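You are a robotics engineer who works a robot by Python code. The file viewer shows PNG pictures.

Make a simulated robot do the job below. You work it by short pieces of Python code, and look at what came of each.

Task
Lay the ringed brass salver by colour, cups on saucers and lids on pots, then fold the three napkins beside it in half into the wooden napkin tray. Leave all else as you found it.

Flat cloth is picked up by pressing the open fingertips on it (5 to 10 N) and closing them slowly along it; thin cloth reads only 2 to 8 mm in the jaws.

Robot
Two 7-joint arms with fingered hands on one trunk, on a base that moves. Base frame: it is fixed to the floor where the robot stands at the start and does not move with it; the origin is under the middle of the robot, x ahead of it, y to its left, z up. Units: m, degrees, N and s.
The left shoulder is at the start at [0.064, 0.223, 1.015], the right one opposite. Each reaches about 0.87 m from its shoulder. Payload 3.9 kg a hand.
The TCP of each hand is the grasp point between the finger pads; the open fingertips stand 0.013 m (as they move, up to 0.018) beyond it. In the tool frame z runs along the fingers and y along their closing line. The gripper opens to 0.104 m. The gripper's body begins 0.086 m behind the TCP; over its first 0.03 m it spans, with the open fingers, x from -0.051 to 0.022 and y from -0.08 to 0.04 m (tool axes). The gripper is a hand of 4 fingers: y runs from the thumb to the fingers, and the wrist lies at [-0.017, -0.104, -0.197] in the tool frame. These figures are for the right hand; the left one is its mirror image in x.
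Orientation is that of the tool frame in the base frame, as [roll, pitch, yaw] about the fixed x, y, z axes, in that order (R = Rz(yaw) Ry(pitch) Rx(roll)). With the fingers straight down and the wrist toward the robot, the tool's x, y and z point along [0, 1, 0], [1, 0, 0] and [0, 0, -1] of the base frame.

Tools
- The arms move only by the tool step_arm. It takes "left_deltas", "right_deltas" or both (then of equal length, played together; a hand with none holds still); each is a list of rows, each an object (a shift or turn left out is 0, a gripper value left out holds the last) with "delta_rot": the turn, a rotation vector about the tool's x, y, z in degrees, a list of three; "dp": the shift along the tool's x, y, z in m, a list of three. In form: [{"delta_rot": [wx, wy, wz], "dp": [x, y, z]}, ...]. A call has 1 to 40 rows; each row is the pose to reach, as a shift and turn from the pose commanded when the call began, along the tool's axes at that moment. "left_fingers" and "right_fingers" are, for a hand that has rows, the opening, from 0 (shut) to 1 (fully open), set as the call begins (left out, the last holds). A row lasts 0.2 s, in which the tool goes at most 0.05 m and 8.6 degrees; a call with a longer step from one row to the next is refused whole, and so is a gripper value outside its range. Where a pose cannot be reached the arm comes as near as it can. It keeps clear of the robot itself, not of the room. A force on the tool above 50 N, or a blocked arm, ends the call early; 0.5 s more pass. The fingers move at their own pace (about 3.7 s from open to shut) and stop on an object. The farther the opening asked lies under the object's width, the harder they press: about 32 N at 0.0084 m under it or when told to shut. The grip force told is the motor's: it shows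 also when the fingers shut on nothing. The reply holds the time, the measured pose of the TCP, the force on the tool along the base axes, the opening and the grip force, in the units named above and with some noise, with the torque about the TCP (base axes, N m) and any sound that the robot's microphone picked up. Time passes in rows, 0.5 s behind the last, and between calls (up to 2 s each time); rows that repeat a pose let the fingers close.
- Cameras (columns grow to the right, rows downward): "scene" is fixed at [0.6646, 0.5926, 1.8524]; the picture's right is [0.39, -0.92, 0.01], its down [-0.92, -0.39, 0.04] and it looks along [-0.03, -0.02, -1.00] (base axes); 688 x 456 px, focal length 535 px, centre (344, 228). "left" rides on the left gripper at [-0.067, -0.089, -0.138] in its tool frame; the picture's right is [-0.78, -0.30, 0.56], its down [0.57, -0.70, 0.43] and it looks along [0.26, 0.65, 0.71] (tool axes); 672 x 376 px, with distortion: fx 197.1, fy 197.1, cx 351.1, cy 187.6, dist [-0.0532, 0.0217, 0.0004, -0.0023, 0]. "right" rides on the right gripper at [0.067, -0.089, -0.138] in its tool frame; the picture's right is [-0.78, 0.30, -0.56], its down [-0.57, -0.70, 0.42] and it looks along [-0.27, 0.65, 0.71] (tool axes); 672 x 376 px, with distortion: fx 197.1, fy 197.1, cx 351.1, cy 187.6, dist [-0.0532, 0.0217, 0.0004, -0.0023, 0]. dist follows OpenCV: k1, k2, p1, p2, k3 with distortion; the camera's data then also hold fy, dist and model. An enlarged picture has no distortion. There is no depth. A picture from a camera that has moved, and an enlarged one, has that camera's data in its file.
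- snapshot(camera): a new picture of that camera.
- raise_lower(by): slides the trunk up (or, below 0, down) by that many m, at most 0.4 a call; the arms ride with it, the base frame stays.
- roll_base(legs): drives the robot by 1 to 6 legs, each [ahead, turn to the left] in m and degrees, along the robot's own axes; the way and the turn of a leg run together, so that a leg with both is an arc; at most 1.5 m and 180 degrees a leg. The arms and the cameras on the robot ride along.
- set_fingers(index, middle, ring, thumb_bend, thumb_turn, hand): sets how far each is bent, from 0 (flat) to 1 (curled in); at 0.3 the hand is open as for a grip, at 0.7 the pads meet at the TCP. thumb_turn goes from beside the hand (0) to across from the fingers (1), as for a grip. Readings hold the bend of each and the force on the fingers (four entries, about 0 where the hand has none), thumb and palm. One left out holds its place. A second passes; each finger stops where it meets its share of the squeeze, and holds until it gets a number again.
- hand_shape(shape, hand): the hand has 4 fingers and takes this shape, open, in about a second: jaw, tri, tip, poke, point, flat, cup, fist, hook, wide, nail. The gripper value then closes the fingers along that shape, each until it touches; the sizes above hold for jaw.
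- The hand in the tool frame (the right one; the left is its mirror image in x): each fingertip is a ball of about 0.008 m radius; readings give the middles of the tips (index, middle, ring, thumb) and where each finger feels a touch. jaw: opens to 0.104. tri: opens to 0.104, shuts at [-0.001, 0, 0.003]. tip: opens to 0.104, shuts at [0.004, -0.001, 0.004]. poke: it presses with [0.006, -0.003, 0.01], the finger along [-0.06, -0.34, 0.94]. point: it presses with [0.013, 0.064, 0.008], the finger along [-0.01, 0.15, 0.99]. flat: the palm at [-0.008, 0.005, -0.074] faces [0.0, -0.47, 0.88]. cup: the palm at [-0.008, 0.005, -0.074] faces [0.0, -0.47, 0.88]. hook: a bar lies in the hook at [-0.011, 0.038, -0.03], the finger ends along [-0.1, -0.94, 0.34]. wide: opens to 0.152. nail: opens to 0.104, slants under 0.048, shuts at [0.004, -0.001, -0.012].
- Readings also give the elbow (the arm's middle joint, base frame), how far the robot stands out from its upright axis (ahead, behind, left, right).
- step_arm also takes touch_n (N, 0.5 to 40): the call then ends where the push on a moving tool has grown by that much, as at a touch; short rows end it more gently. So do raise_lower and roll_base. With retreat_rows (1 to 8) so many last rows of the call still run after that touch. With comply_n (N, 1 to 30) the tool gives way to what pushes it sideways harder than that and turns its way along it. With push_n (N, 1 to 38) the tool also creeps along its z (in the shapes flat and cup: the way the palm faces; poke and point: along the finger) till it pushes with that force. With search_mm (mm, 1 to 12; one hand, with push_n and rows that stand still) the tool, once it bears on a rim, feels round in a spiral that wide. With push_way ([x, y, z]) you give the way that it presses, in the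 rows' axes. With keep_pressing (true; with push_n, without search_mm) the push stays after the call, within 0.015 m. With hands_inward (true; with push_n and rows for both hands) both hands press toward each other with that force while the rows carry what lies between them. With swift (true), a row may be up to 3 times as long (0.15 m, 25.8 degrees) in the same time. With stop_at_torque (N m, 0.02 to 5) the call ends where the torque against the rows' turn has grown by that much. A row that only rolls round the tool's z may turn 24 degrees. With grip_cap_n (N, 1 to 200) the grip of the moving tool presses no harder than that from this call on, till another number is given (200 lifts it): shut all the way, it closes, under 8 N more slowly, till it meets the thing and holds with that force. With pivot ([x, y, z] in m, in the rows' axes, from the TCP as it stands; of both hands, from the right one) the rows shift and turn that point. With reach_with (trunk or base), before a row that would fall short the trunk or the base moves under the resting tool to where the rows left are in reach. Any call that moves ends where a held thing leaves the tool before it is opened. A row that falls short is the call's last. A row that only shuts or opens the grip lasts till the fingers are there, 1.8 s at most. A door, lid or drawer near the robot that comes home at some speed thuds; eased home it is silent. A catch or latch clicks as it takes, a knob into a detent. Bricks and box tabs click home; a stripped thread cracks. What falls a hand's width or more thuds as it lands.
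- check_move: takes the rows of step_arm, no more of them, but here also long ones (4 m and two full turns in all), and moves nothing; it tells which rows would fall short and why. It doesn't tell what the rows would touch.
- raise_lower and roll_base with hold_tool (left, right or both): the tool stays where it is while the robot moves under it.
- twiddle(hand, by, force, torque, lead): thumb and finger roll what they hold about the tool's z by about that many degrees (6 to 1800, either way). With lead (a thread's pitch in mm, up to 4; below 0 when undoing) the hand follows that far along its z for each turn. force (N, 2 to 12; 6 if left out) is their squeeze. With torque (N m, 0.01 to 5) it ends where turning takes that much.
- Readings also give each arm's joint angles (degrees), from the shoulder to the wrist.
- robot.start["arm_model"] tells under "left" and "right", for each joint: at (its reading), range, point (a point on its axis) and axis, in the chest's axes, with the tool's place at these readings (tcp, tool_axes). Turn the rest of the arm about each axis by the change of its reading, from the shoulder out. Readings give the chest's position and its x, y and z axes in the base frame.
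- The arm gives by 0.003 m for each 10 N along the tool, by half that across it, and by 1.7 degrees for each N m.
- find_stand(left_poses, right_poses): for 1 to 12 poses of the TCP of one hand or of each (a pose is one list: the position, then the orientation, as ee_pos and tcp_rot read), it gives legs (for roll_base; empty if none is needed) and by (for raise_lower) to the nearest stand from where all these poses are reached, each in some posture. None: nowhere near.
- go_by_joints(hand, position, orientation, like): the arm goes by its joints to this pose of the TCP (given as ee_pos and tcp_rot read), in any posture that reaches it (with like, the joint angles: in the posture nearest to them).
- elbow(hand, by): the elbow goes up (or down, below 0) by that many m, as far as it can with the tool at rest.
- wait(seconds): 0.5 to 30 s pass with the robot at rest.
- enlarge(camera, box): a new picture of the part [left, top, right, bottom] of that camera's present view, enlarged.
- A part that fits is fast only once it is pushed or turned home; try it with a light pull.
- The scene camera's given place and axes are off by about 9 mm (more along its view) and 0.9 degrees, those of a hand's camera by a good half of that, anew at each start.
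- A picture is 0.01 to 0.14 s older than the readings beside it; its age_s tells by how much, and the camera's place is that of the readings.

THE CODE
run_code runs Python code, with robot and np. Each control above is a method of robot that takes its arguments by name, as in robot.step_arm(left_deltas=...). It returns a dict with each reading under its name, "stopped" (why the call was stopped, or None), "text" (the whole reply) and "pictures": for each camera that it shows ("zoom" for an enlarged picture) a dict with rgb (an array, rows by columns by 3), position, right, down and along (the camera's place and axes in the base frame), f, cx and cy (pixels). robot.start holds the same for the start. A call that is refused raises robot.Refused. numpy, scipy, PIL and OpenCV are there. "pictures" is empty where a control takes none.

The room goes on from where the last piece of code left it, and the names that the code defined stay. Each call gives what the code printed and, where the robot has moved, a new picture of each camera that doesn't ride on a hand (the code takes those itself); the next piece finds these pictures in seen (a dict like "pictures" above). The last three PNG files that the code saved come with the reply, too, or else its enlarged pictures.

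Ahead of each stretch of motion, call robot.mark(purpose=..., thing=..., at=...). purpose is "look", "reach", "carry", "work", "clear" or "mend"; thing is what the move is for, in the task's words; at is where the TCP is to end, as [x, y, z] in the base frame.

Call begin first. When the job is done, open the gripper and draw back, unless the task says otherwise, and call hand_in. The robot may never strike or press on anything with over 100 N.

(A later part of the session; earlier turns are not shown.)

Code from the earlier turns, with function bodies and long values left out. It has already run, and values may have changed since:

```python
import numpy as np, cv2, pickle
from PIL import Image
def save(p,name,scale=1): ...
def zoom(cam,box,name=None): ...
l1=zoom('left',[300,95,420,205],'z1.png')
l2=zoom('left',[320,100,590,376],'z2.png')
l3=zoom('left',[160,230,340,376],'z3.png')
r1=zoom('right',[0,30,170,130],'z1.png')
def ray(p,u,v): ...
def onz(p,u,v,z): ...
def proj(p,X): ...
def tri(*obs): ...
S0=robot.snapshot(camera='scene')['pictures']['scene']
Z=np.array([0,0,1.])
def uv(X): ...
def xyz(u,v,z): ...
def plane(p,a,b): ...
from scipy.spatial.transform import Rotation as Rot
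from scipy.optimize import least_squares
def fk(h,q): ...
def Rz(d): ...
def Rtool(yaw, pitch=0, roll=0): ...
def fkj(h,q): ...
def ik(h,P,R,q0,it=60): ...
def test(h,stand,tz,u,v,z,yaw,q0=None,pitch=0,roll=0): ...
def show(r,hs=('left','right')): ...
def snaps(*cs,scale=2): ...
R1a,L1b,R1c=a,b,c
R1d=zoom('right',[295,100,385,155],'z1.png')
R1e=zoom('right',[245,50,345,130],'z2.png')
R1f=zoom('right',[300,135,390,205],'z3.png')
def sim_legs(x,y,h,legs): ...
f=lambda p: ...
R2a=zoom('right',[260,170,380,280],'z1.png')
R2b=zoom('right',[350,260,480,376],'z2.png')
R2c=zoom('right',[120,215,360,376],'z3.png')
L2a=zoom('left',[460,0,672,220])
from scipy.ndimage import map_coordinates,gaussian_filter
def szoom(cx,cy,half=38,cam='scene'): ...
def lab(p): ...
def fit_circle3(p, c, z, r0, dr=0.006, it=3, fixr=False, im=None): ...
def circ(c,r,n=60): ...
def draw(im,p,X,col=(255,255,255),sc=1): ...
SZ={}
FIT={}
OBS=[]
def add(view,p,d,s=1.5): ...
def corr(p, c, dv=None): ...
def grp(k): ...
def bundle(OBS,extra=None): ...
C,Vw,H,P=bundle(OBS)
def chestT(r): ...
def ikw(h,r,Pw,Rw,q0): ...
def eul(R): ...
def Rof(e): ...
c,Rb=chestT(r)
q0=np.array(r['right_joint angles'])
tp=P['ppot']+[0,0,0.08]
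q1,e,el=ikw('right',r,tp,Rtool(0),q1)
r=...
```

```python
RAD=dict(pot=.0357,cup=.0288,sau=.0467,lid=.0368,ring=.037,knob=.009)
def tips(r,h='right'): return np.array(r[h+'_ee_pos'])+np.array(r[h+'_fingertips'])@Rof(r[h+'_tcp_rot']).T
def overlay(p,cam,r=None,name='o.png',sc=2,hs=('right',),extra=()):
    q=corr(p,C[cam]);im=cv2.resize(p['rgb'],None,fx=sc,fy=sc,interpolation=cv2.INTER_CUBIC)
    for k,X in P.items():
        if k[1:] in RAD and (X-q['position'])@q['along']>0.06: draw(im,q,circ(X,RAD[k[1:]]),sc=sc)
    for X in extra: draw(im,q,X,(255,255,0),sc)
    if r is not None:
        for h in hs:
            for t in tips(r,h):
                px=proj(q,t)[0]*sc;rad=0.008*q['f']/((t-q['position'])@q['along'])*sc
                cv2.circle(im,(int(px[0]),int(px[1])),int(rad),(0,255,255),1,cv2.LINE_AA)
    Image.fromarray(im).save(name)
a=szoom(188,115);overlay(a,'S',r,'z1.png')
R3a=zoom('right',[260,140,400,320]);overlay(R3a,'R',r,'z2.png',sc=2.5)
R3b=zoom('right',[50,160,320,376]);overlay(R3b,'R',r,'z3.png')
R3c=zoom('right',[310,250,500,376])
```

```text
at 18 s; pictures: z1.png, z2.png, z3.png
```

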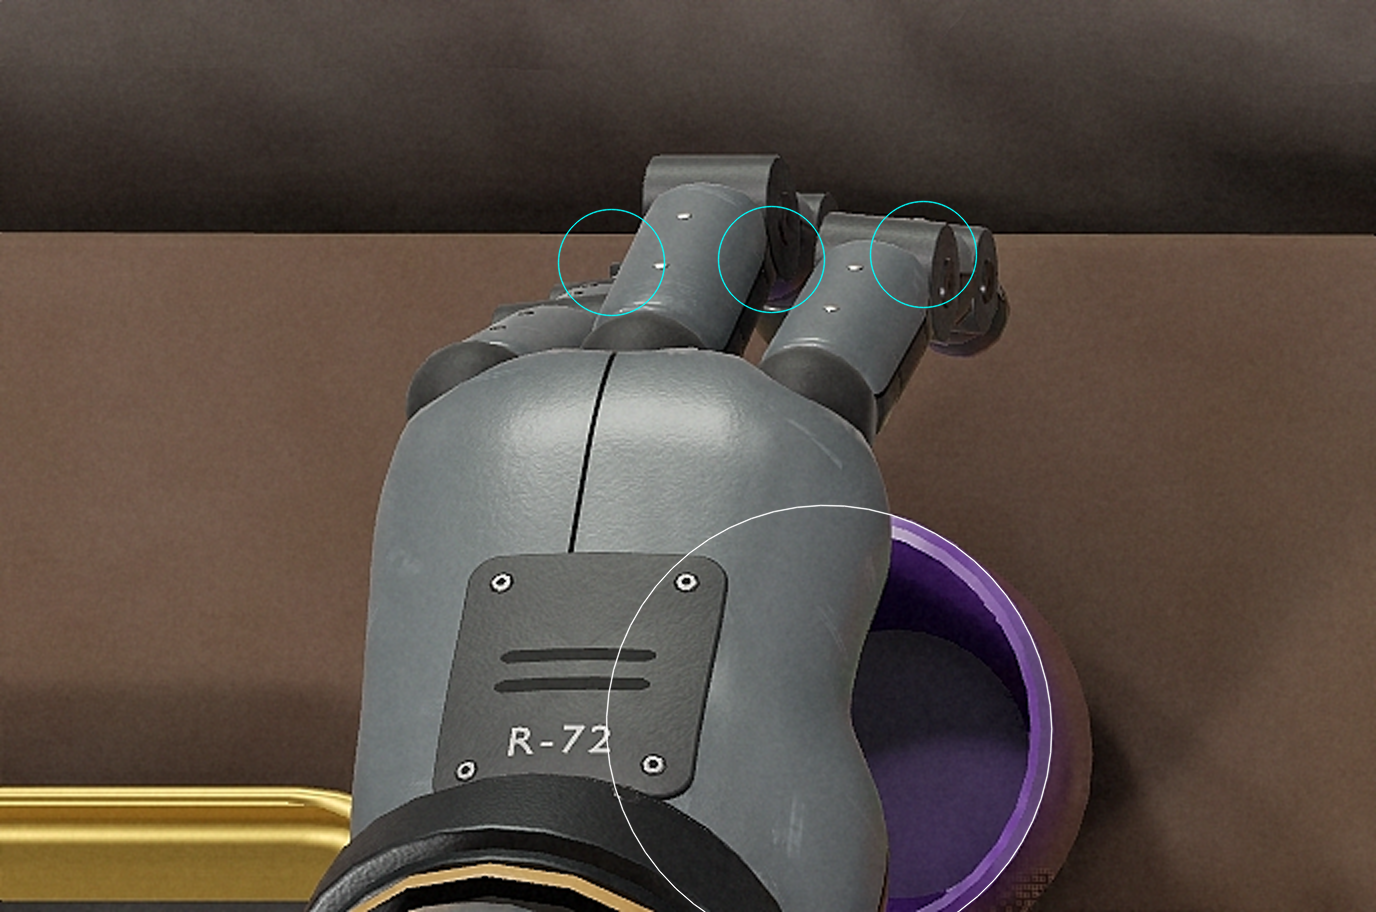

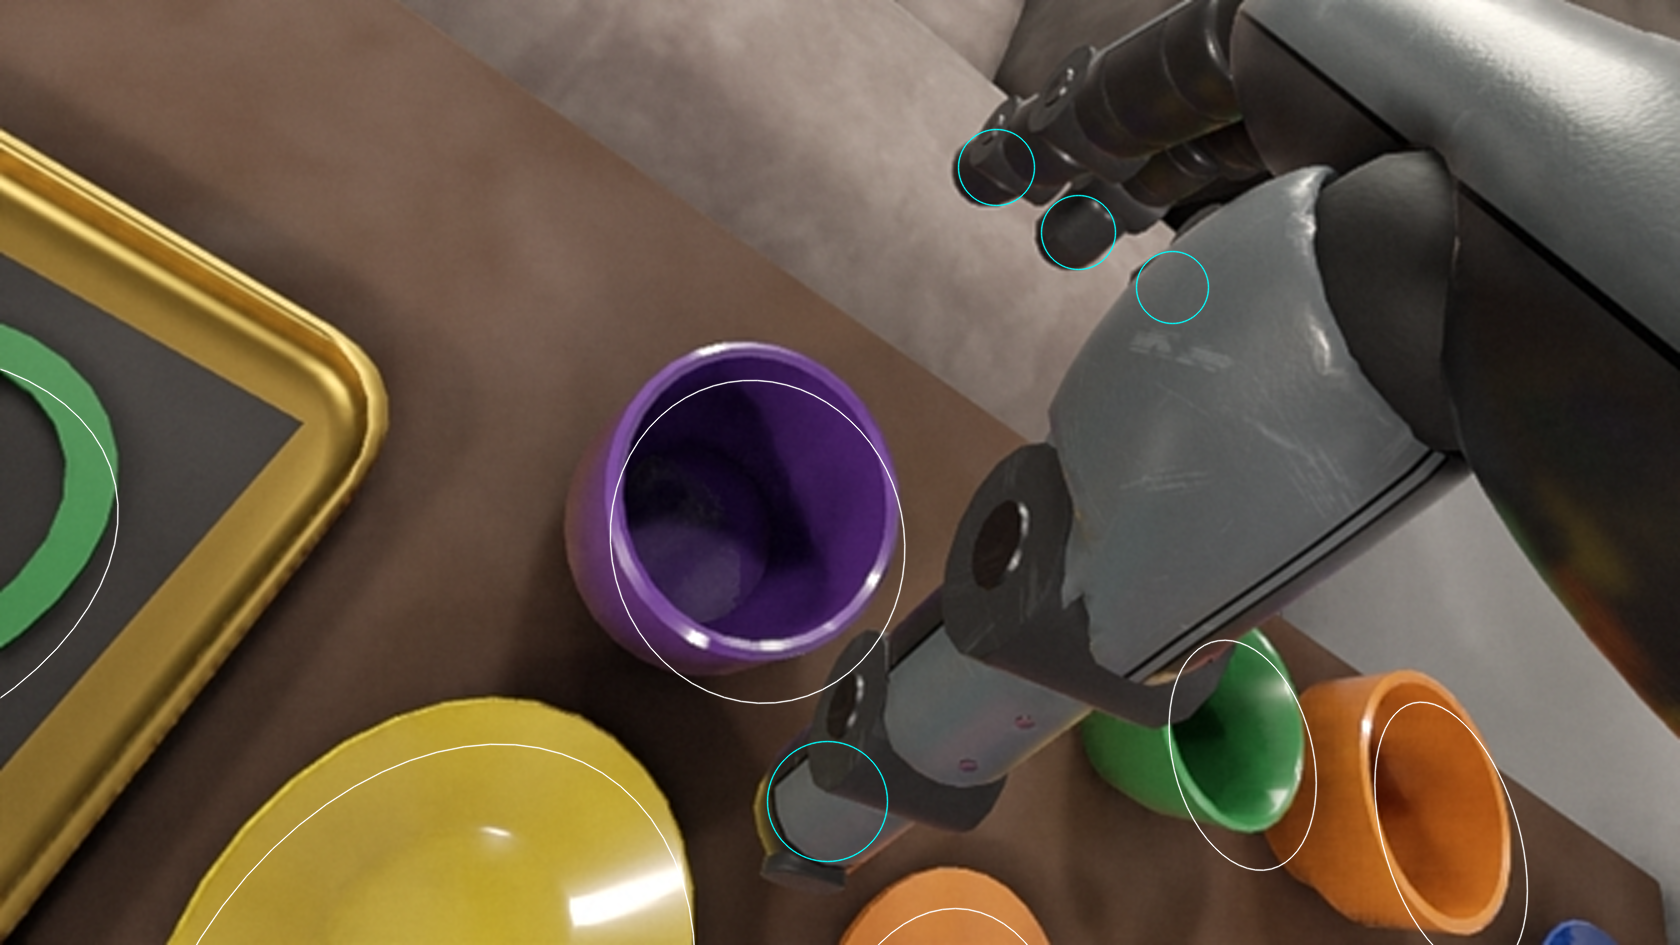

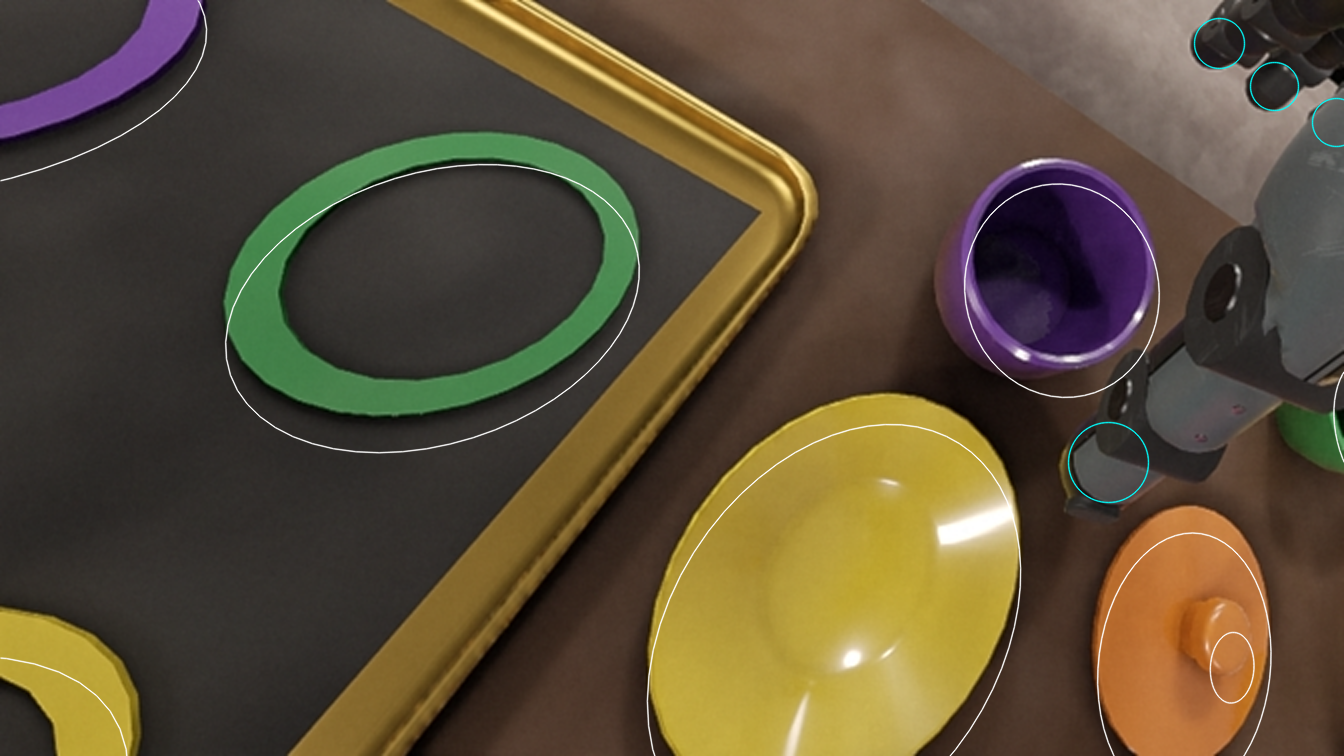

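```python
HUE={}
for k in SZ:
    if k.endswith('ring'):
        px=proj(SZ[k],circ(FIT[k][0],0.033)).astype(int);l_=lab(SZ[k])[px[:,1],px[:,0],1:].mean(0)-128;HUE[k[0]]=l_/np.linalg.norm(l_)
print(HUE)
def hview(p,cam,tcp,d):
    # picture with mount correction and a true-minus-told offset d (shift, then rotation vector about the TCP)
    q=corr(p,C[cam]);Rr=cv2.Rodrigues(np.array(d[3:],float))[0]
    for k in ('right','down','along'): q[k]=Rr@q[k]
    q['position']=tcp+d[:3]+Rr@(q['position']-tcp);return q
def edges(q,im,k,X,rad,rng):
    th=np.linspace(0,2*np.pi,72,endpoint=False);D=np.stack([np.cos(th),np.sin(th),0*th],1)
    if k[1:] in('cup','pot'):
        w=X-q['position'];w[2]=0;D=D[D@w/np.linalg.norm(w)>0.15]
    E=X+D*rad
    if ((E-q['position'])@q['along']).min()<0.05: return None
    a=proj(q,E);t=proj(q,E+np.cross(Z,D)*1e-3)-a;n=np.stack([t[:,1],-t[:,0]],1);n/=np.linalg.norm(n,axis=1)[:,None]
    n*=np.sign(((proj(q,E+D*1e-3)-a)*n).sum(1))[:,None]
    dist=np.linalg.norm(E-q['position'],axis=1);s=np.linspace(-1,1,41)[None]*(rng*q['f']/dist)[:,None]
    px=a[:,None]+n[:,None]*s[...,None];ch=(im[...,1:]-128)@HUE[k[0]]
    val=map_coordinates(ch,[px[...,1]-.5,px[...,0]-.5],order=1,mode='nearest')
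    g=(val[:,:-2]-val[:,2:])/(s[:,2:]-s[:,:-2]);j=g.argmax(1);i=np.arange(len(j))
    Hh,Ww=ch.shape;e=px[i,j+1]
    ok=(g[i,j]>2.0)&(j>0)&(j<38)&(e[:,0]>4)&(e[:,1]>4)&(e[:,0]<Ww-4)&(e[:,1]<Hh-4)
    return E[ok],e[ok],n[ok],dist[ok]/q['f']
def locate(ps,cam,tcp,d0,keys,verbose=True,rngs=(0.007,0.004,0.0025,0.002)):
    d=np.array(d0,float);ims=[lab(p) for p in ps];tcp=np.array(tcp)
    for rng in rngs:
        M=[]
        for j,(p,im) in enumerate(zip(ps,ims)):
            q=hview(p,cam,tcp,d)
            for k in keys:
                e=edges(q,im,k,P[k],RAD[k[1:]],rng)
                if e is not None and len(e[0])>8: M.append((j,k,e))
        def res(d):
            qs=[hview(p,cam,tcp,d) for p in ps]
            return [((proj(qs[j],E)-e)*n).sum(1)*sc for j,k,(E,e,n,sc) in M]
        s=least_squares(lambda d:np.r_[np.concatenate(res(d))/0.0005,(d-d0)/([0.004]*3+[0.002]*3)],d,loss='cauchy',x_scale=0.001);d=s.x
    if verbose: print('offset uvz',uv(d[:3]),'rot',np.degrees(d[3:]).round(2),[(k,len(x),round(float(np.mean(abs(x)<0.0007)),2)) for (j,k,_),x in zip(M,res(d))])
    return d
def overlay2(p,cam,r,d,name='o.png',sc=2,h='right',extra=()):
    tcp=np.array(r[h+'_ee_pos']);q=hview(p,cam,tcp,d);im=cv2.resize(p['rgb'],None,fx=sc,fy=sc,interpolation=cv2.INTER_CUBIC)
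    for k,X in P.items():
        if k[1:] in RAD and (X-q['position'])@q['along']>0.06: draw(im,q,circ(X,RAD[k[1:]]),sc=sc)
    for X in extra: draw(im,q,X,(255,255,0),sc)
    q=corr(p,C[cam])
    for t in tips(r,h):
        px=proj(q,t)[0]*sc;rad=0.008*q['f']/((t-q['position'])@q['along'])*sc
        cv2.circle(im,(int(px[0]),int(px[1])),int(rad),(0,255,255),1,cv2.LINE_AA)
    Image.fromarray(im).save(name)
dR=locate([R3b,R3c],'R',r['right_ee_pos'],np.r_[xyz(0.006,-0.008,0),0,0,0],[k for k in P if k[1:] in RAD and k[1:]!='knob'])
overlay2(R3b,'R',r,dR,'z1.png');overlay2(R3c,'R',r,dR,'z2.png')
```

```text
{'r': array([0.8627, 0.5057]), 'p': array([ 0.6739, -0.7389]), 'g': array([-0.8126,  0.5829]), 'b': array([ 0.2732, -0.962 ]), 'o': array([0.4356, 0.9001]), 'y': array([-0.091 ,  0.9959])}
offset uvz [ 0.005  -0.0094 -0.0014] rot [ 0.11 -1.17 -0.28] [('gring', 72, 0.78), ('olid', 58, 0.36), ('ppot', 31, 0.81), ('pring', 14, 0.86), ('ysau', 56, 0.89), ('bsau', 49, 0.71), ('gcup', 24, 0.83), ('olid', 56, 0.52), ('opot', 32, 0.75), ('ysau', 16, 1.0)]
at 18 s; pictures: z1.png, z2.png
```

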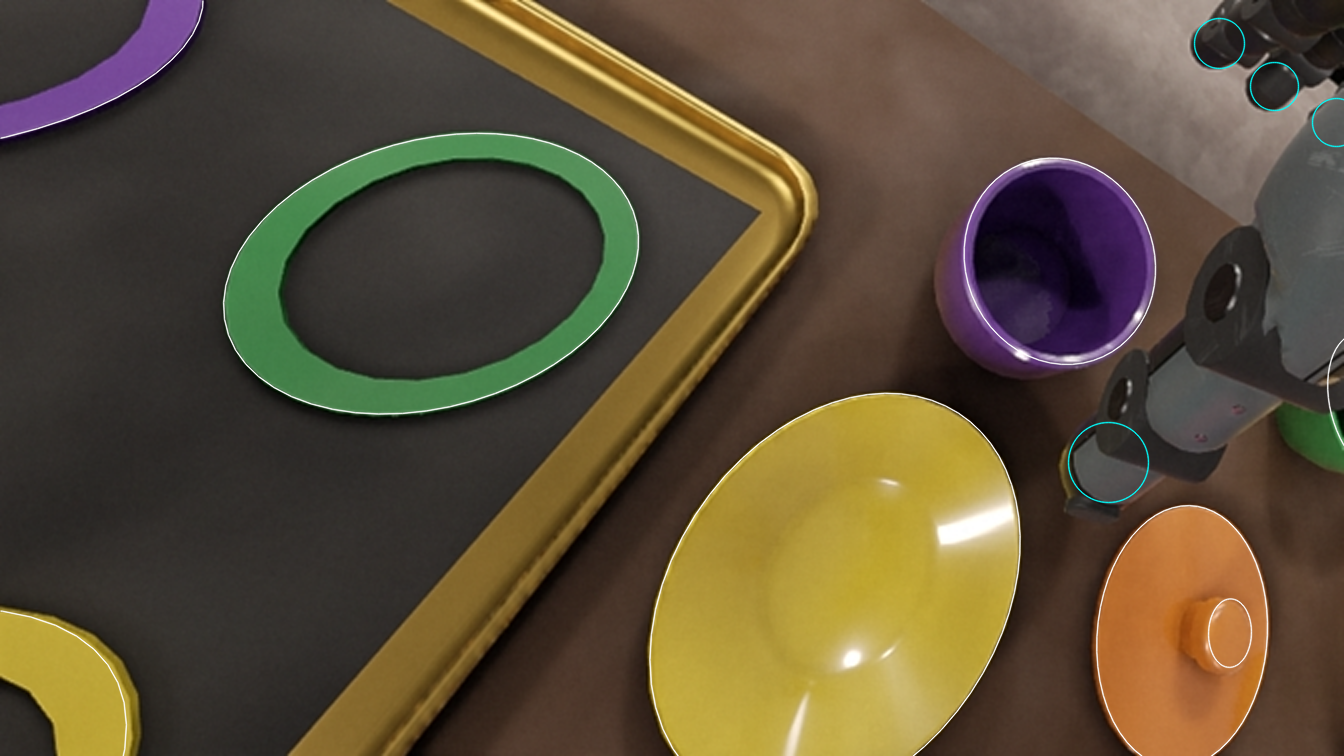

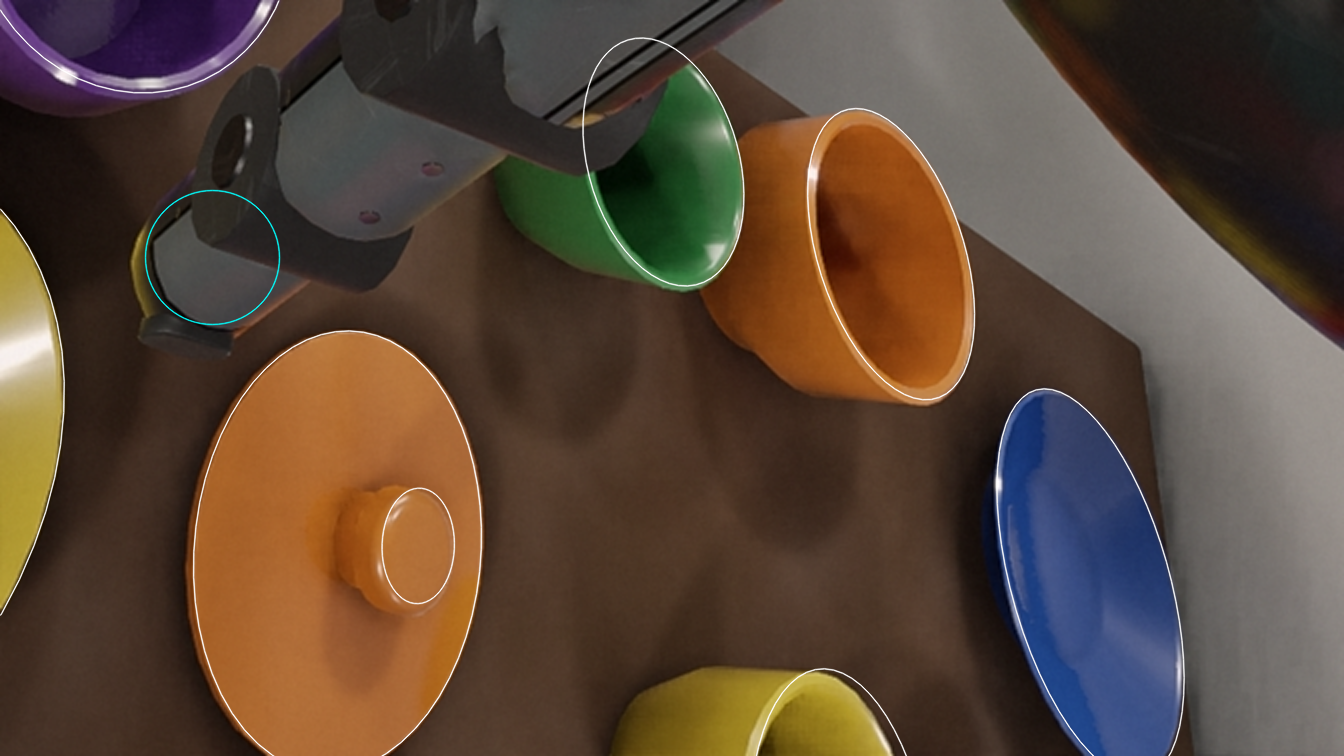

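```python
from scipy.spatial.transform import Slerp
CMD={};LAST={'r':r}
def meas(h,r=None):
    r=r or LAST['r'];return np.array(r[h+'_ee_pos']),Rof(r[h+'_tcp_rot'])
def cur(h): return CMD.get(h) or meas(h)
CMD['right']=(tp.copy(),Rtool(0))
def dense(p0,wps,rad=0.04):
    pts=[np.array(p0,float)]+[np.array(w,float) for w in wps];out=[pts[0]];marks=[0]
    def line(b):
        a=out[-1];n=max(1,int(np.linalg.norm(b-a)/0.001))
        for i in range(1,n+1): out.append(a+(b-a)*i/n)
    for i in range(1,len(pts)-1):
        a,b,c=pts[i-1:i+2];la,lc=np.linalg.norm(b-a),np.linalg.norm(c-b)
        ra=min(rad,la*(0.7 if i==1 else 0.5));rc=min(rad,lc*(0.7 if i==len(pts)-2 else 0.5))
        s,e=b+(a-b)/la*ra,b+(c-b)/lc*rc;line(s)
        for t in np.linspace(0,1,41)[1:]:
            out.append((1-t)**2*s+2*t*(1-t)*b+t*t*e)
            if abs(t-0.5)<1e-6: marks.append(len(out)-1)
    line(pts[-1]);marks.append(len(out)-1)
    return np.array(out),marks
def plan(h,wps,Rs=None,v=0.04,acc=0.012,rad=0.04,w=7.0,v0=0.004,v1=0.003):
    p0,R0_=cur(h);Rs=Rs or [R0_]*len(wps)
    D,marks=dense(p0,wps,rad);s=np.r_[0,np.cumsum(np.linalg.norm(np.diff(D,axis=0),axis=1))]+np.arange(len(D))*1e-9
    Rr=Slerp(s[marks],Rot.from_matrix([R0_]+list(Rs)))(np.clip(s,0,s[-1]))
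    da=np.degrees((Rr[1:]*Rr[:-1].inv()).magnitude());ds=np.diff(s);sm=(s[1:]+s[:-1])/2
    vel=np.minimum(v,np.minimum(np.sqrt(v0**2+2*acc*sm),np.sqrt(v1**2+2*acc*0.7*(s[-1]-sm))))
    t=np.r_[0,np.cumsum(np.maximum(ds/vel,da/w))];n=max(1,int(np.ceil(t[-1])));ts=np.linspace(0,t[-1],n+1)[1:]
    si=np.interp(ts,t,s);Ps=np.stack([np.interp(si,s,D[:,j]) for j in range(3)],1)
    return list(zip(Ps,Slerp(s[marks],Rot.from_matrix([R0_]+list(Rs)))(np.clip(si,0,s[-1])).as_matrix()))
def rows(h,poses):
    p0,R0_=cur(h)
    return [dict(dp=(R0_.T@(p-p0)).round(5).tolist(),delta_rot=Rot.from_matrix(R0_.T@R).as_rotvec(degrees=True).round(3).tolist()) for p,R in poses]
def run(poses,fingers=None,quiet=False,**kw):
    a={h+'_deltas':rows(h,ps) for h,ps in poses.items()}
    for h,f in (fingers or {}).items(): a[h+'_fingers']=float(f)
    r=robot.step_arm(**a,**kw);LAST['r']=r
    for h,ps in poses.items():
        pm,Rm=meas(h,r)
        if r['stopped'] or 'push_n' in kw or np.linalg.norm(pm-ps[-1][0])>0.004: CMD.pop(h,None)
        else: CMD[h]=(np.array(ps[-1][0]),np.array(ps[-1][1]))
    if not quiet: show(r,list(poses))
    extra=[l for l in r['text'].split('\n') if not l.startswith(('left_','right_','clock','trunk travel','robot x','stands out','chest '))]
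    if extra: print('  >>',extra)
    return r
def go(wps,Rs=None,f=None,h='right',pk={},**kw): return run({h:plan(h,wps,Rs,**pk)},None if f is None else {h:f},**kw)
def grip(f,h='right',n=1,**kw): return run({h:[cur(h)]*n},{h:f},**kw)
ZT=0.7616
r=robot.hand_shape(shape='tri',hand='right');LAST['r']=r;print(r['right_fingertips'],r['right_bend'],r['right_width'])
off=xyz(0.0053,-0.0087,-0.001)
g=P['ppot'].copy();g[2]=ZT+0.042
r=go([g-off],f=0.92)
print(r['right_fingertips'])
a=zoom('right',[200,100,480,340]);overlay2(a,'R',r,dR,'z1.png')
```

```text
[[0.0122, 0.0592, 0.0033], [-0.0113, 0.0599, 0.0044], [-0.0301, -0.0069, -0.0489], [0.0005, -0.0602, 0.0014]] [0.3, 0.3, 0.92, 0.3, 0.98] 0.104
stopped None t 20.2 base [-0.0551, 0.6591, 46.2] chest [-0.0572, 0.6624, 1.1333]
right uvz [-0.5534  0.9894  0.8042] rot [-179.8, -0.1, 113.1] F [-0.2, 0.2, -0.1] w 0.096 grip 0.0 ff [0.0, 0.0, 0.0, 0.0, 0.0, 0.1] 
   q [32.4, 46.1, -29.0, 80.3, 27.7, -66.5, 49.6] elbow [-0.35  0.59  0.98]
  >> ["right joints allow a turn about the tool's z of: [80.0, -80.0]"]
[[0.0122, 0.0537, 0.0046], [-0.011, 0.0561, 0.0036], [-0.0301, -0.0074, -0.0525], [-0.0003, -0.0566, 0.0015]]
at 20 s; pictures: scene, z1.png
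```

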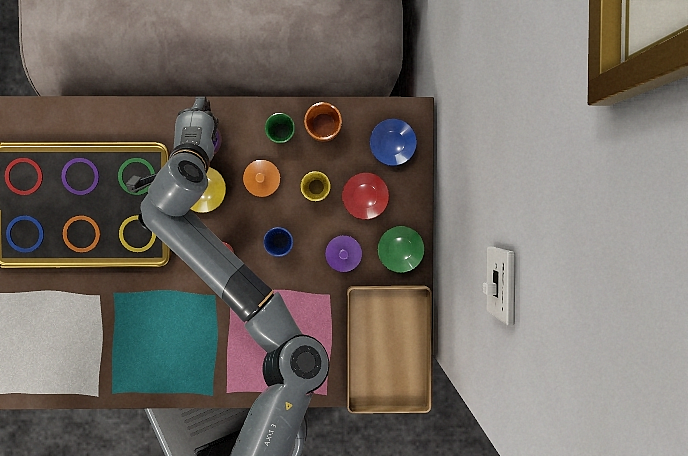

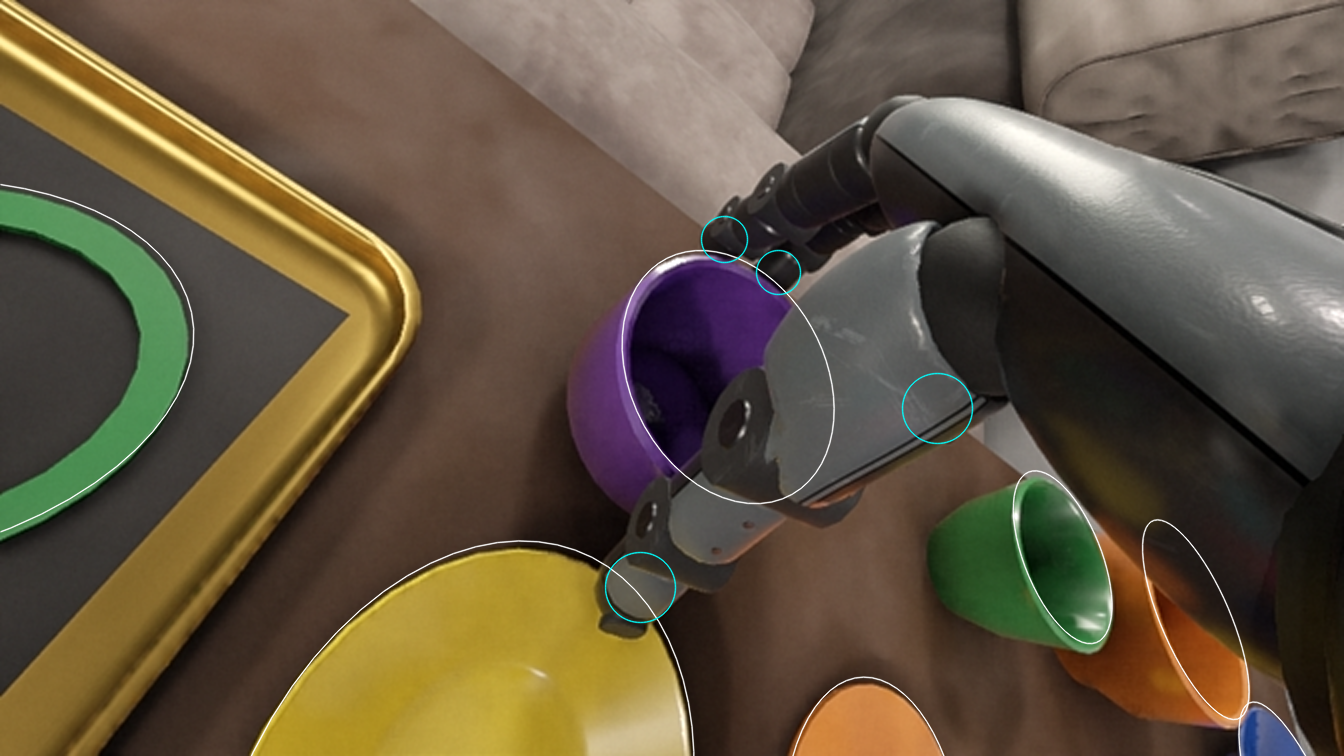

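```python
BOXES=([0,110,340,376],[250,170,520,376])
LOG=[]
def look(keys=None,d0=None,name='z1.png',h='right',rngs=(0.005,0.003,0.002,0.002)):
    global dR
    r=LAST['r'];ps=[zoom(h,b) for b in BOXES]
    keys=keys or [k for k in P if k[1:] in RAD and k[1:]!='knob' and k not in HIDE]
    d=locate(ps,'R',r['right_ee_pos'],dR if d0 is None else d0,keys,rngs=rngs)
    dR=d;LOG.append((np.array(r['right_ee_pos']),Rof(r['right_tcp_rot']),d,ps))
    if name: overlay2(ps[0],'R',r,d,name)
    return d
HIDE=set()
look(name=None)
r=grip(0,grip_cap_n=12);print(r['right_fingertips'])
def carry_path(p0,dst,zc):
    return [np.r_[p0[:2],zc],np.r_[dst[:2],zc],dst]
if r['right_width']>0.06 and r['right_finger_force']>5:
    HIDE.add('ppot')
    dst=P['pring'].copy();dst[2]=ZT+0.007+0.042+0.015
    robot.mark(purpose='carry',thing='purple pot',at=(dst-off-[0,0,0.015]).tolist())
    r=go(carry_path(cur('right')[0],dst-off,ZT+0.10),[Rtool(0),Rtool(15),Rtool(15)])
    look()
```

```text
offset uvz [ 0.0049 -0.0077 -0.0014] rot [ 0.11 -1.19 -0.27] [('gcup', 31, 0.71), ('gring', 54, 0.7), ('olid', 29, 0.38), ('ppot', 13, 0.85), ('ysau', 36, 1.0), ('bsau', 34, 0.5), ('gcup', 31, 0.77), ('olid', 27, 0.59), ('opot', 12, 0.42), ('ppot', 13, 0.85), ('ysau', 33, 0.97)]
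stopped None t 22.5 base [-0.0551, 0.6591, 46.2] chest [-0.0572, 0.6624, 1.1333]
right uvz [-0.5534  0.9895  0.8047] rot [-179.9, -0.1, 113.1] F [-0.3, 0.1, -0.1] w 0.0704 grip 12.0 ff [4.7, 4.7, 0.0, 0.0, 10.3, 0.0] 
   q [32.4, 46.2, -28.9, 80.4, 27.6, -66.5, 49.6] elbow [-0.35  0.59  0.98]
  >> ["right joints allow a turn about the tool's z of: [80.0, -80.0]"]
[[0.0105, 0.0344, 0.0042], [-0.0109, 0.035, 0.0032], [-0.03, -0.0073, -0.06], [0.0005, -0.0469, 0.0048]]
stopped None t 25.5 base [-0.0551, 0.6591, 46.2] chest [-0.0572, 0.6625, 1.1335]
right uvz [-0.8061  0.9178  0.8262] rot [-179.9, 0.1, 127.9] F [-0.2, 0.1, -1.2] w 0.0698 grip 12.5 ff [4.5, 5.1, 0.0, 0.1, 10.0, 0.0] 
   q [49.0, 25.9, -44.1, 74.7, 22.1, -72.3, 54.6] elbow [-0.49  0.61  0.98]
  >> ["right joints allow a turn about the tool's z of: [60.0, -80.0]"]
offset uvz [ 0.005  -0.0044 -0.0026] rot [-0.62  0.44 -0.31] [('bring', 52, 0.65), ('gring', 65, 0.71), ('oring', 39, 0.85), ('pring', 31, 0.87), ('rring', 72, 0.85), ('ysau', 13, 0.69), ('gring', 64, 0.81), ('oring', 28, 1.0), ('pring', 30, 0.8), ('rring', 27, 0.7), ('ysau', 15, 0.47)]
at 25 s; pictures: scene, z1.png
```

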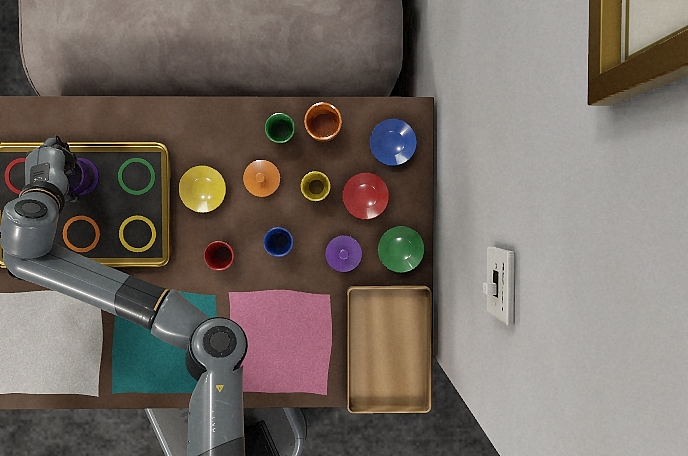

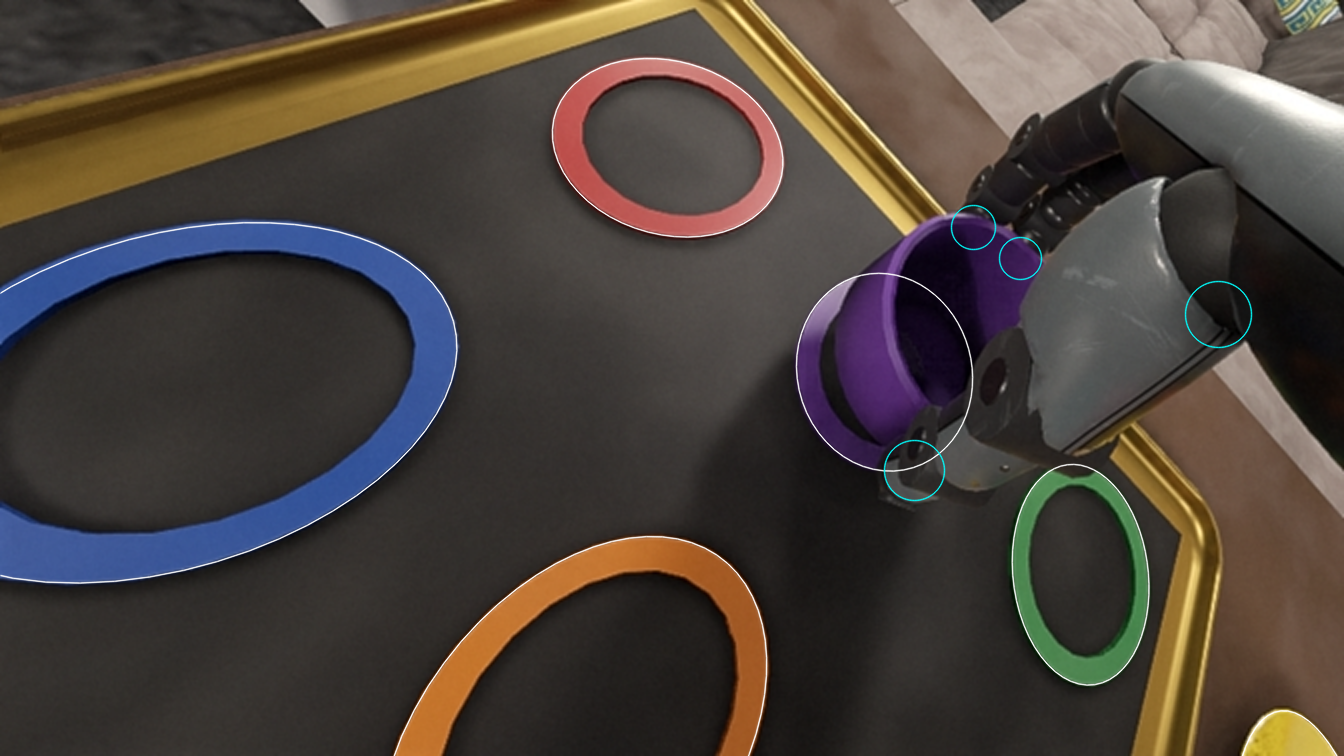

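```python
def held_centre(r,h='right'):
    t=np.array(r[h+'_fingertips'])[[0,1,3]][:,:2]
    s=least_squares(lambda q:np.linalg.norm(t-q[:2],axis=1)-q[2],[0,0,0.04]).x;return s
print(held_centre(r))
tcp,Rm=meas('right');hc=held_centre(r)
X=tcp+dR[:3]+Rm@[hc[0],hc[1],0];X[2]=tcp[2]+dR[2]+(P['ppot'][2]-(0.8047-0.0014))
print(uv(X),uv(P['pring']))
a=zoom('right',[270,160,400,290])
Xr=P['pring'].copy();Xr[2]=X[2]
overlay2(a,'R',r,dR,'z1.png',extra=[circ(X,RAD['pot'])])
b=szoom(70,172);overlay(b,'S',r,'z2.png',extra=[circ(X,RAD['pot'])])
```

```text
[-0.0013 -0.006   0.0421]
[-0.7982  0.9079  0.8341] [-0.8003  0.9096  0.7707]
at 25 s; pictures: z1.png, z2.png
```

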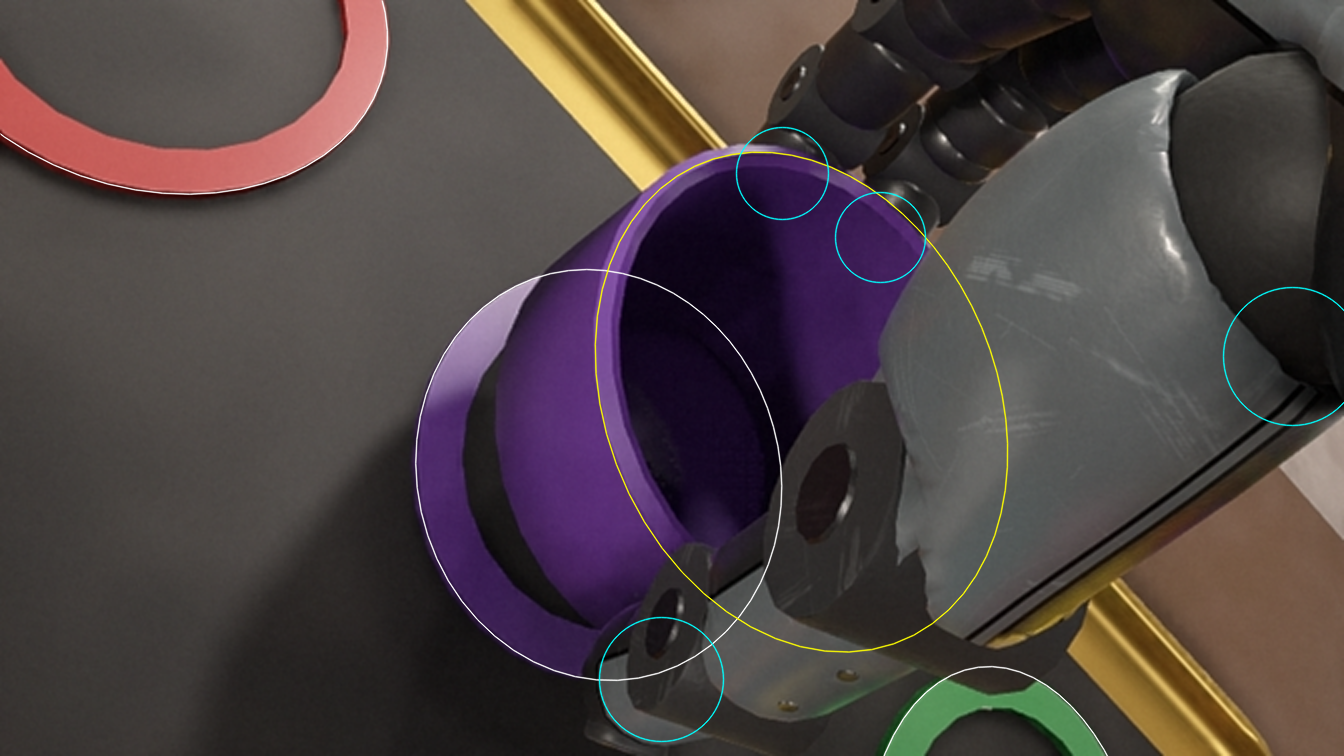

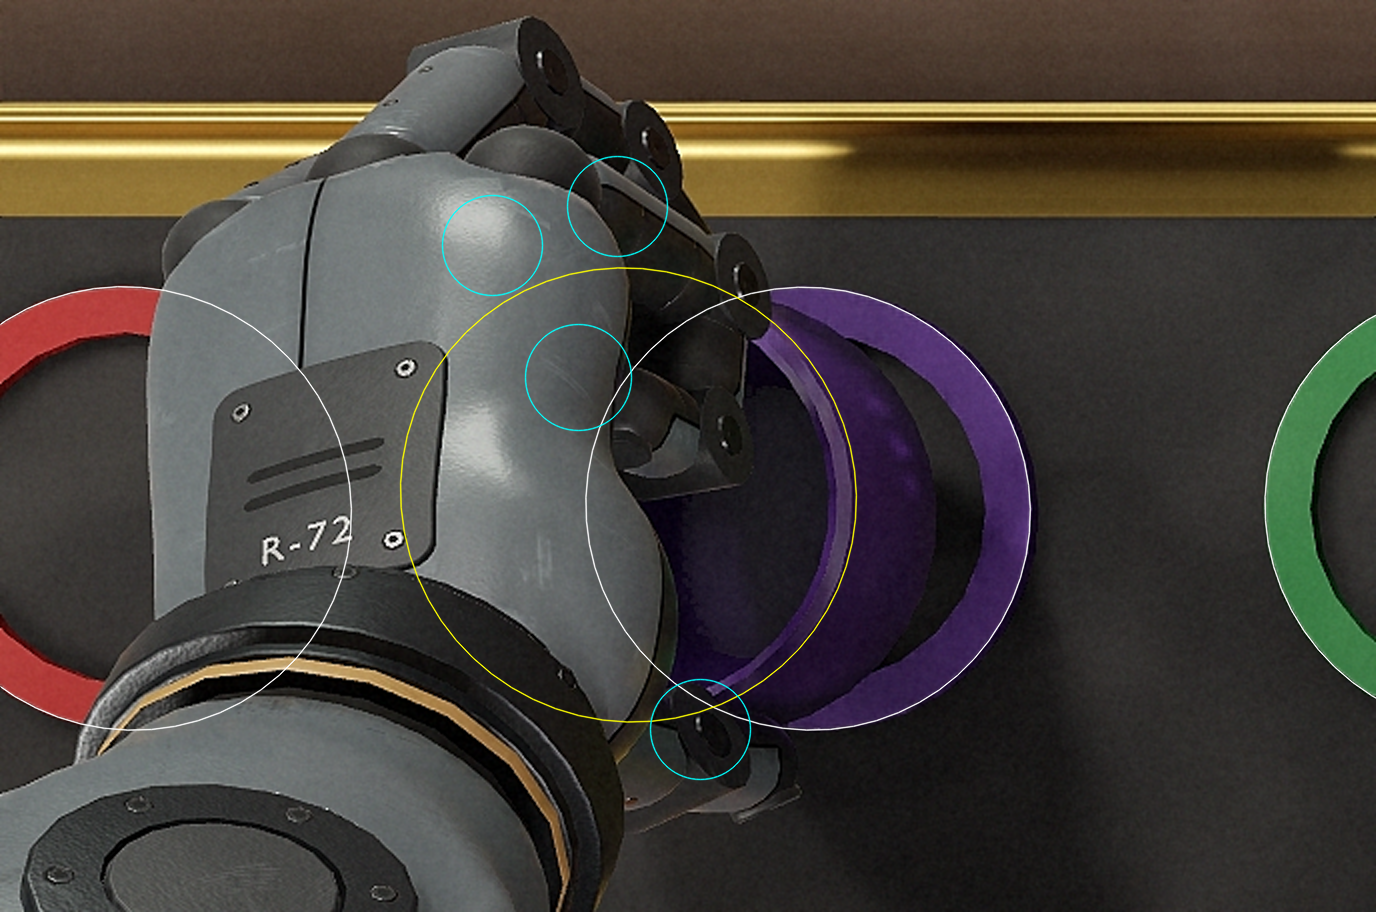

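```python
def setdown(shift,depth,touch=2.5,h='right',step=0.004):
    p0,R0_=cur(h);n=int(np.ceil(depth/step));ps=[]
    for i in range(1,n+1):
        dz=depth*i/n;a=min(1,dz/max(0.004,depth*0.4));ps.append((p0+np.r_[np.array(shift[:2])*a,-dz],R0_))
    return run({h:ps},touch_n=touch)
sh=P['pring']-X-xyz(-0.0005,0.0008,0)
r=setdown(sh,0.020)
print(r['right_fingertips'])
```

```text
stopped stopped in row 5 (right hand): the force on the tool changed by as much as was asked; the commanded pose now lies on the row's line, as far along as the tool got t 27.2 base [-0.0551, 0.6591, 46.2] chest [-0.0574, 0.6624, 1.1335]
right uvz [-0.8078  0.9195  0.8099] rot [-179.9, 0.1, 127.8] F [-0.2, -0.2, -0.8] w 0.0694 grip 11.8 ff [4.5, 5.1, 0.0, 0.0, 10.0, 0.1] 
   q [48.6, 24.9, -44.8, 72.3, 21.2, -70.1, 54.8] elbow [-0.49  0.61  0.98]
  >> ["right joints allow a turn about the tool's z of: [60.0, -80.0]", "stopped in row 5 (right hand): the force on the tool changed by as much as was asked; the commanded pose now lies on the row's line, as far along as the tool got"]
[[0.0105, 0.0344, 0.0042], [-0.0112, 0.0343, 0.0036], [-0.0297, -0.0039, -0.0649], [-0.0002, -0.0481, 0.0038]]
at 27 s; pictures: scene
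```

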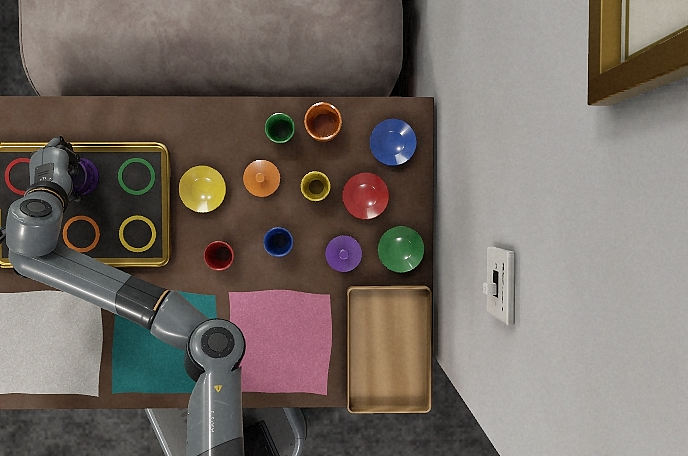

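```python
ZM=ZT+0.005
def leave_to(k,yaw,zh,f,zc=ZT+0.10,hold=1,thing=None,zg=None,shift=(0,0,0),**kw):
    p0,R0_=cur('right');g=P[k].copy();g[2]=zh;g=g-np.r_[dR[:2],-0.0015]+np.array(shift)
    robot.mark(purpose='reach',thing=thing or k,at=[g[0],g[1],zg or zh])
    ps=[(p0,R0_)]*hold+plan('right',[np.r_[p0[:2],zc],np.r_[g[:2],zc],g],[R0_,Rtool(yaw),Rtool(yaw)])
    return run({'right':ps},{'right':f},**kw)
def refit(k,z,r0=None,dr=0.005,pic=False):
    # scene-camera check of a piece's place
    X=P[k].copy();X[2]=z;px=proj(corr(S0,C['S']),X)[0];p=szoom(*px);q=corr(p,C['S'])
    c,rr,ql=fit_circle3(q,X,z,RAD[k[1:]],dr=dr);print(k,'scene',uv(c),round(rr,4),round(ql,2))
    if pic:
        im=p['rgb'].copy();draw(im,q,circ(c,rr));Image.fromarray(im).save(pic)
    return c,ql
robot.mark(purpose='clear',thing='purple pot',at=(cur('right')[0]+[0,0,0.05]).tolist())
r=grip(0.9,quiet=True)
P['ppot']=np.r_[P['pring'][:2],ZM+0.0522]
dR[:2]=xyz(0.005,-0.007,0)[:2]
r=leave_to('ysau',0,ZT+0.05,1.0,hold=0,thing='yellow saucer',zg=ZT+0.016)
c,ql=refit('ppot',P['ppot'][2],pic='z2.png');print(uv(P['pring']))
look()
```

```text
>> ["right joints allow a turn about the tool's z of: [60.0, -80.0]"]
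stopped None t 31.7 base [-0.0551, 0.6591, 46.2] chest [-0.0574, 0.6623, 1.134]
right uvz [-0.557   0.8905  0.8119] rot [179.8, -0.1, 113.3] F [0.0, 0.2, -0.1] w 0.1005 grip 0.0 ff [0.0, 0.1, 0.1, 0.0, 0.1, 0.0] 
   q [16.3, 49.6, -24.0, 106.1, 21.4, -75.6, 57.7] elbow [-0.3   0.53  0.96]
  >> ["right joints allow a turn about the tool's z of: [150.0, -170.0]"]
ppot scene [-0.8005  0.9087  0.8188] 0.0359 1.0
[-0.8003  0.9096  0.7707]
offset uvz [ 0.0041 -0.0066 -0.0014] rot [-0.97  0.48 -0.24] [('gring', 55, 0.84), ('olid', 27, 0.15), ('yring', 48, 0.85), ('ysau', 48, 0.77), ('bsau', 24, 0.75), ('olid', 30, 0.13), ('rsau', 20, 0.55), ('ycup', 27, 0.81), ('ysau', 49, 0.73)]
at 32 s; pictures: scene, z2.png, z1.png
```

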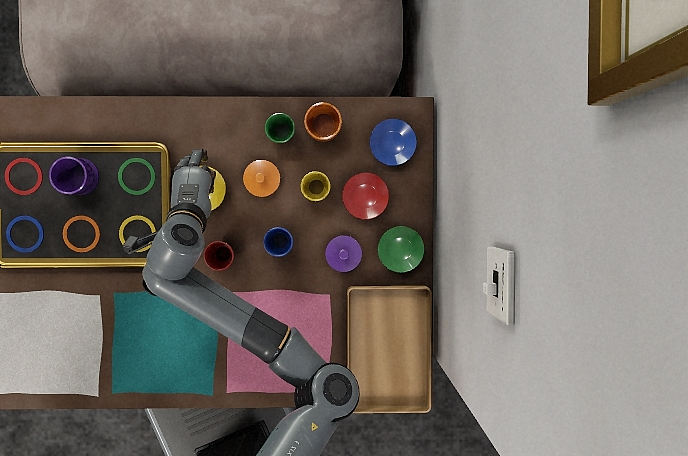

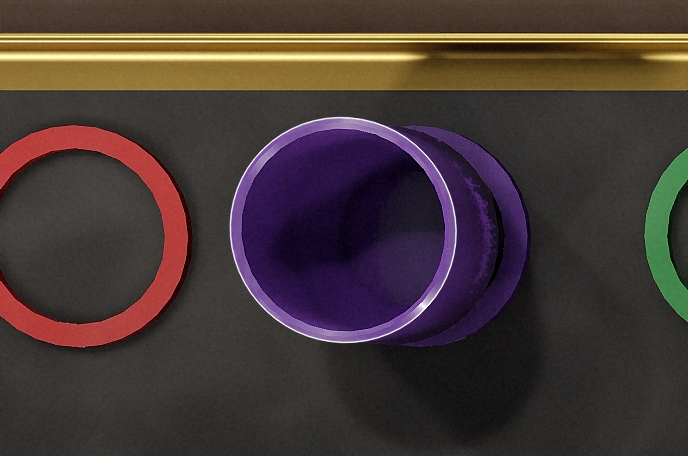

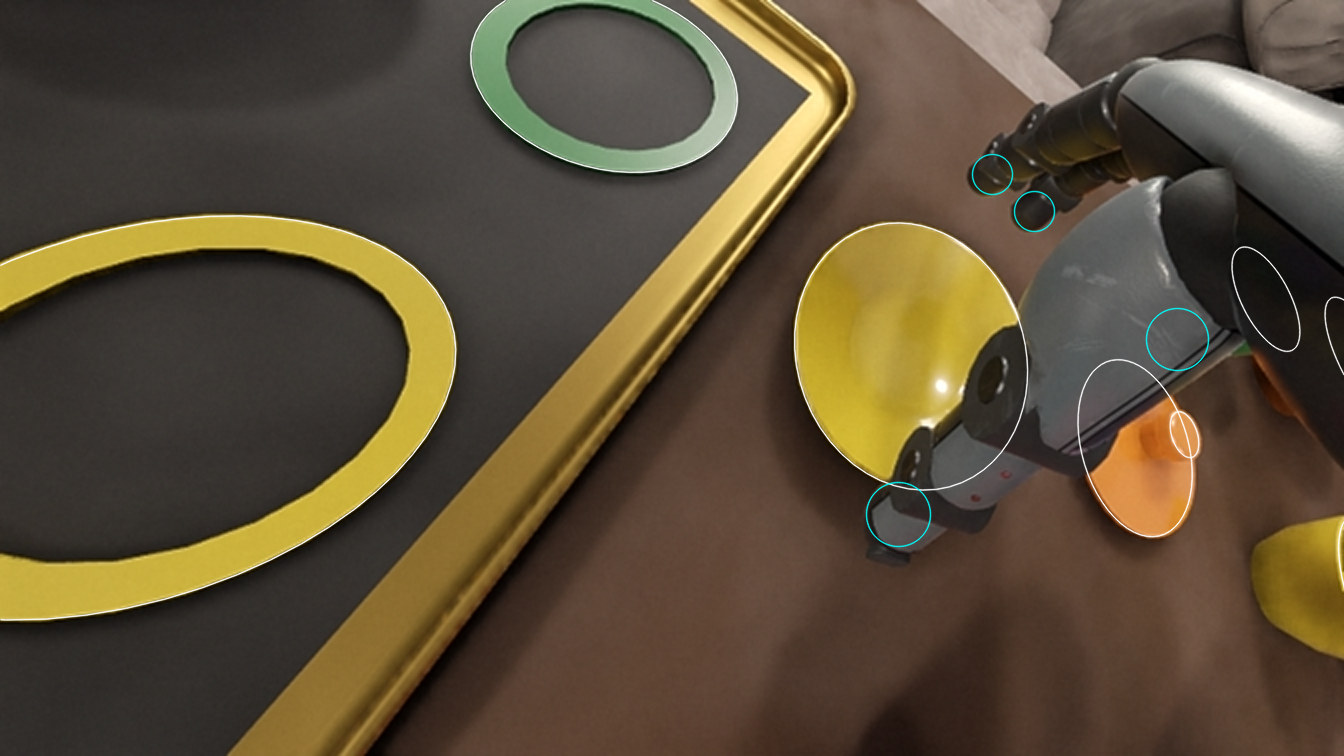

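```python
P['ppot']=c;HIDE=set()
print(r['right_fingertips'],r['right_bend'],held_centre(r))
a=zoom('right',[300,140,400,320]);overlay2(a,'R',r,dR,'z1.png',sc=2.5)
b=szoom(200,175);overlay(b,'S',None,'z2.png',extra=[circ(t+dR[:3],0.008) for t in tips(r)])
```

```text
[[0.0126, 0.0592, 0.0012], [-0.011, 0.0597, 0.0036], [-0.0295, -0.0075, -0.0533], [0.001, -0.06, 0.0012]] [0.31, 0.3, 0.95, 0.3, 0.98] [-0.0005  0.0003  0.0603]
at 32 s; pictures: z1.png, z2.png
```

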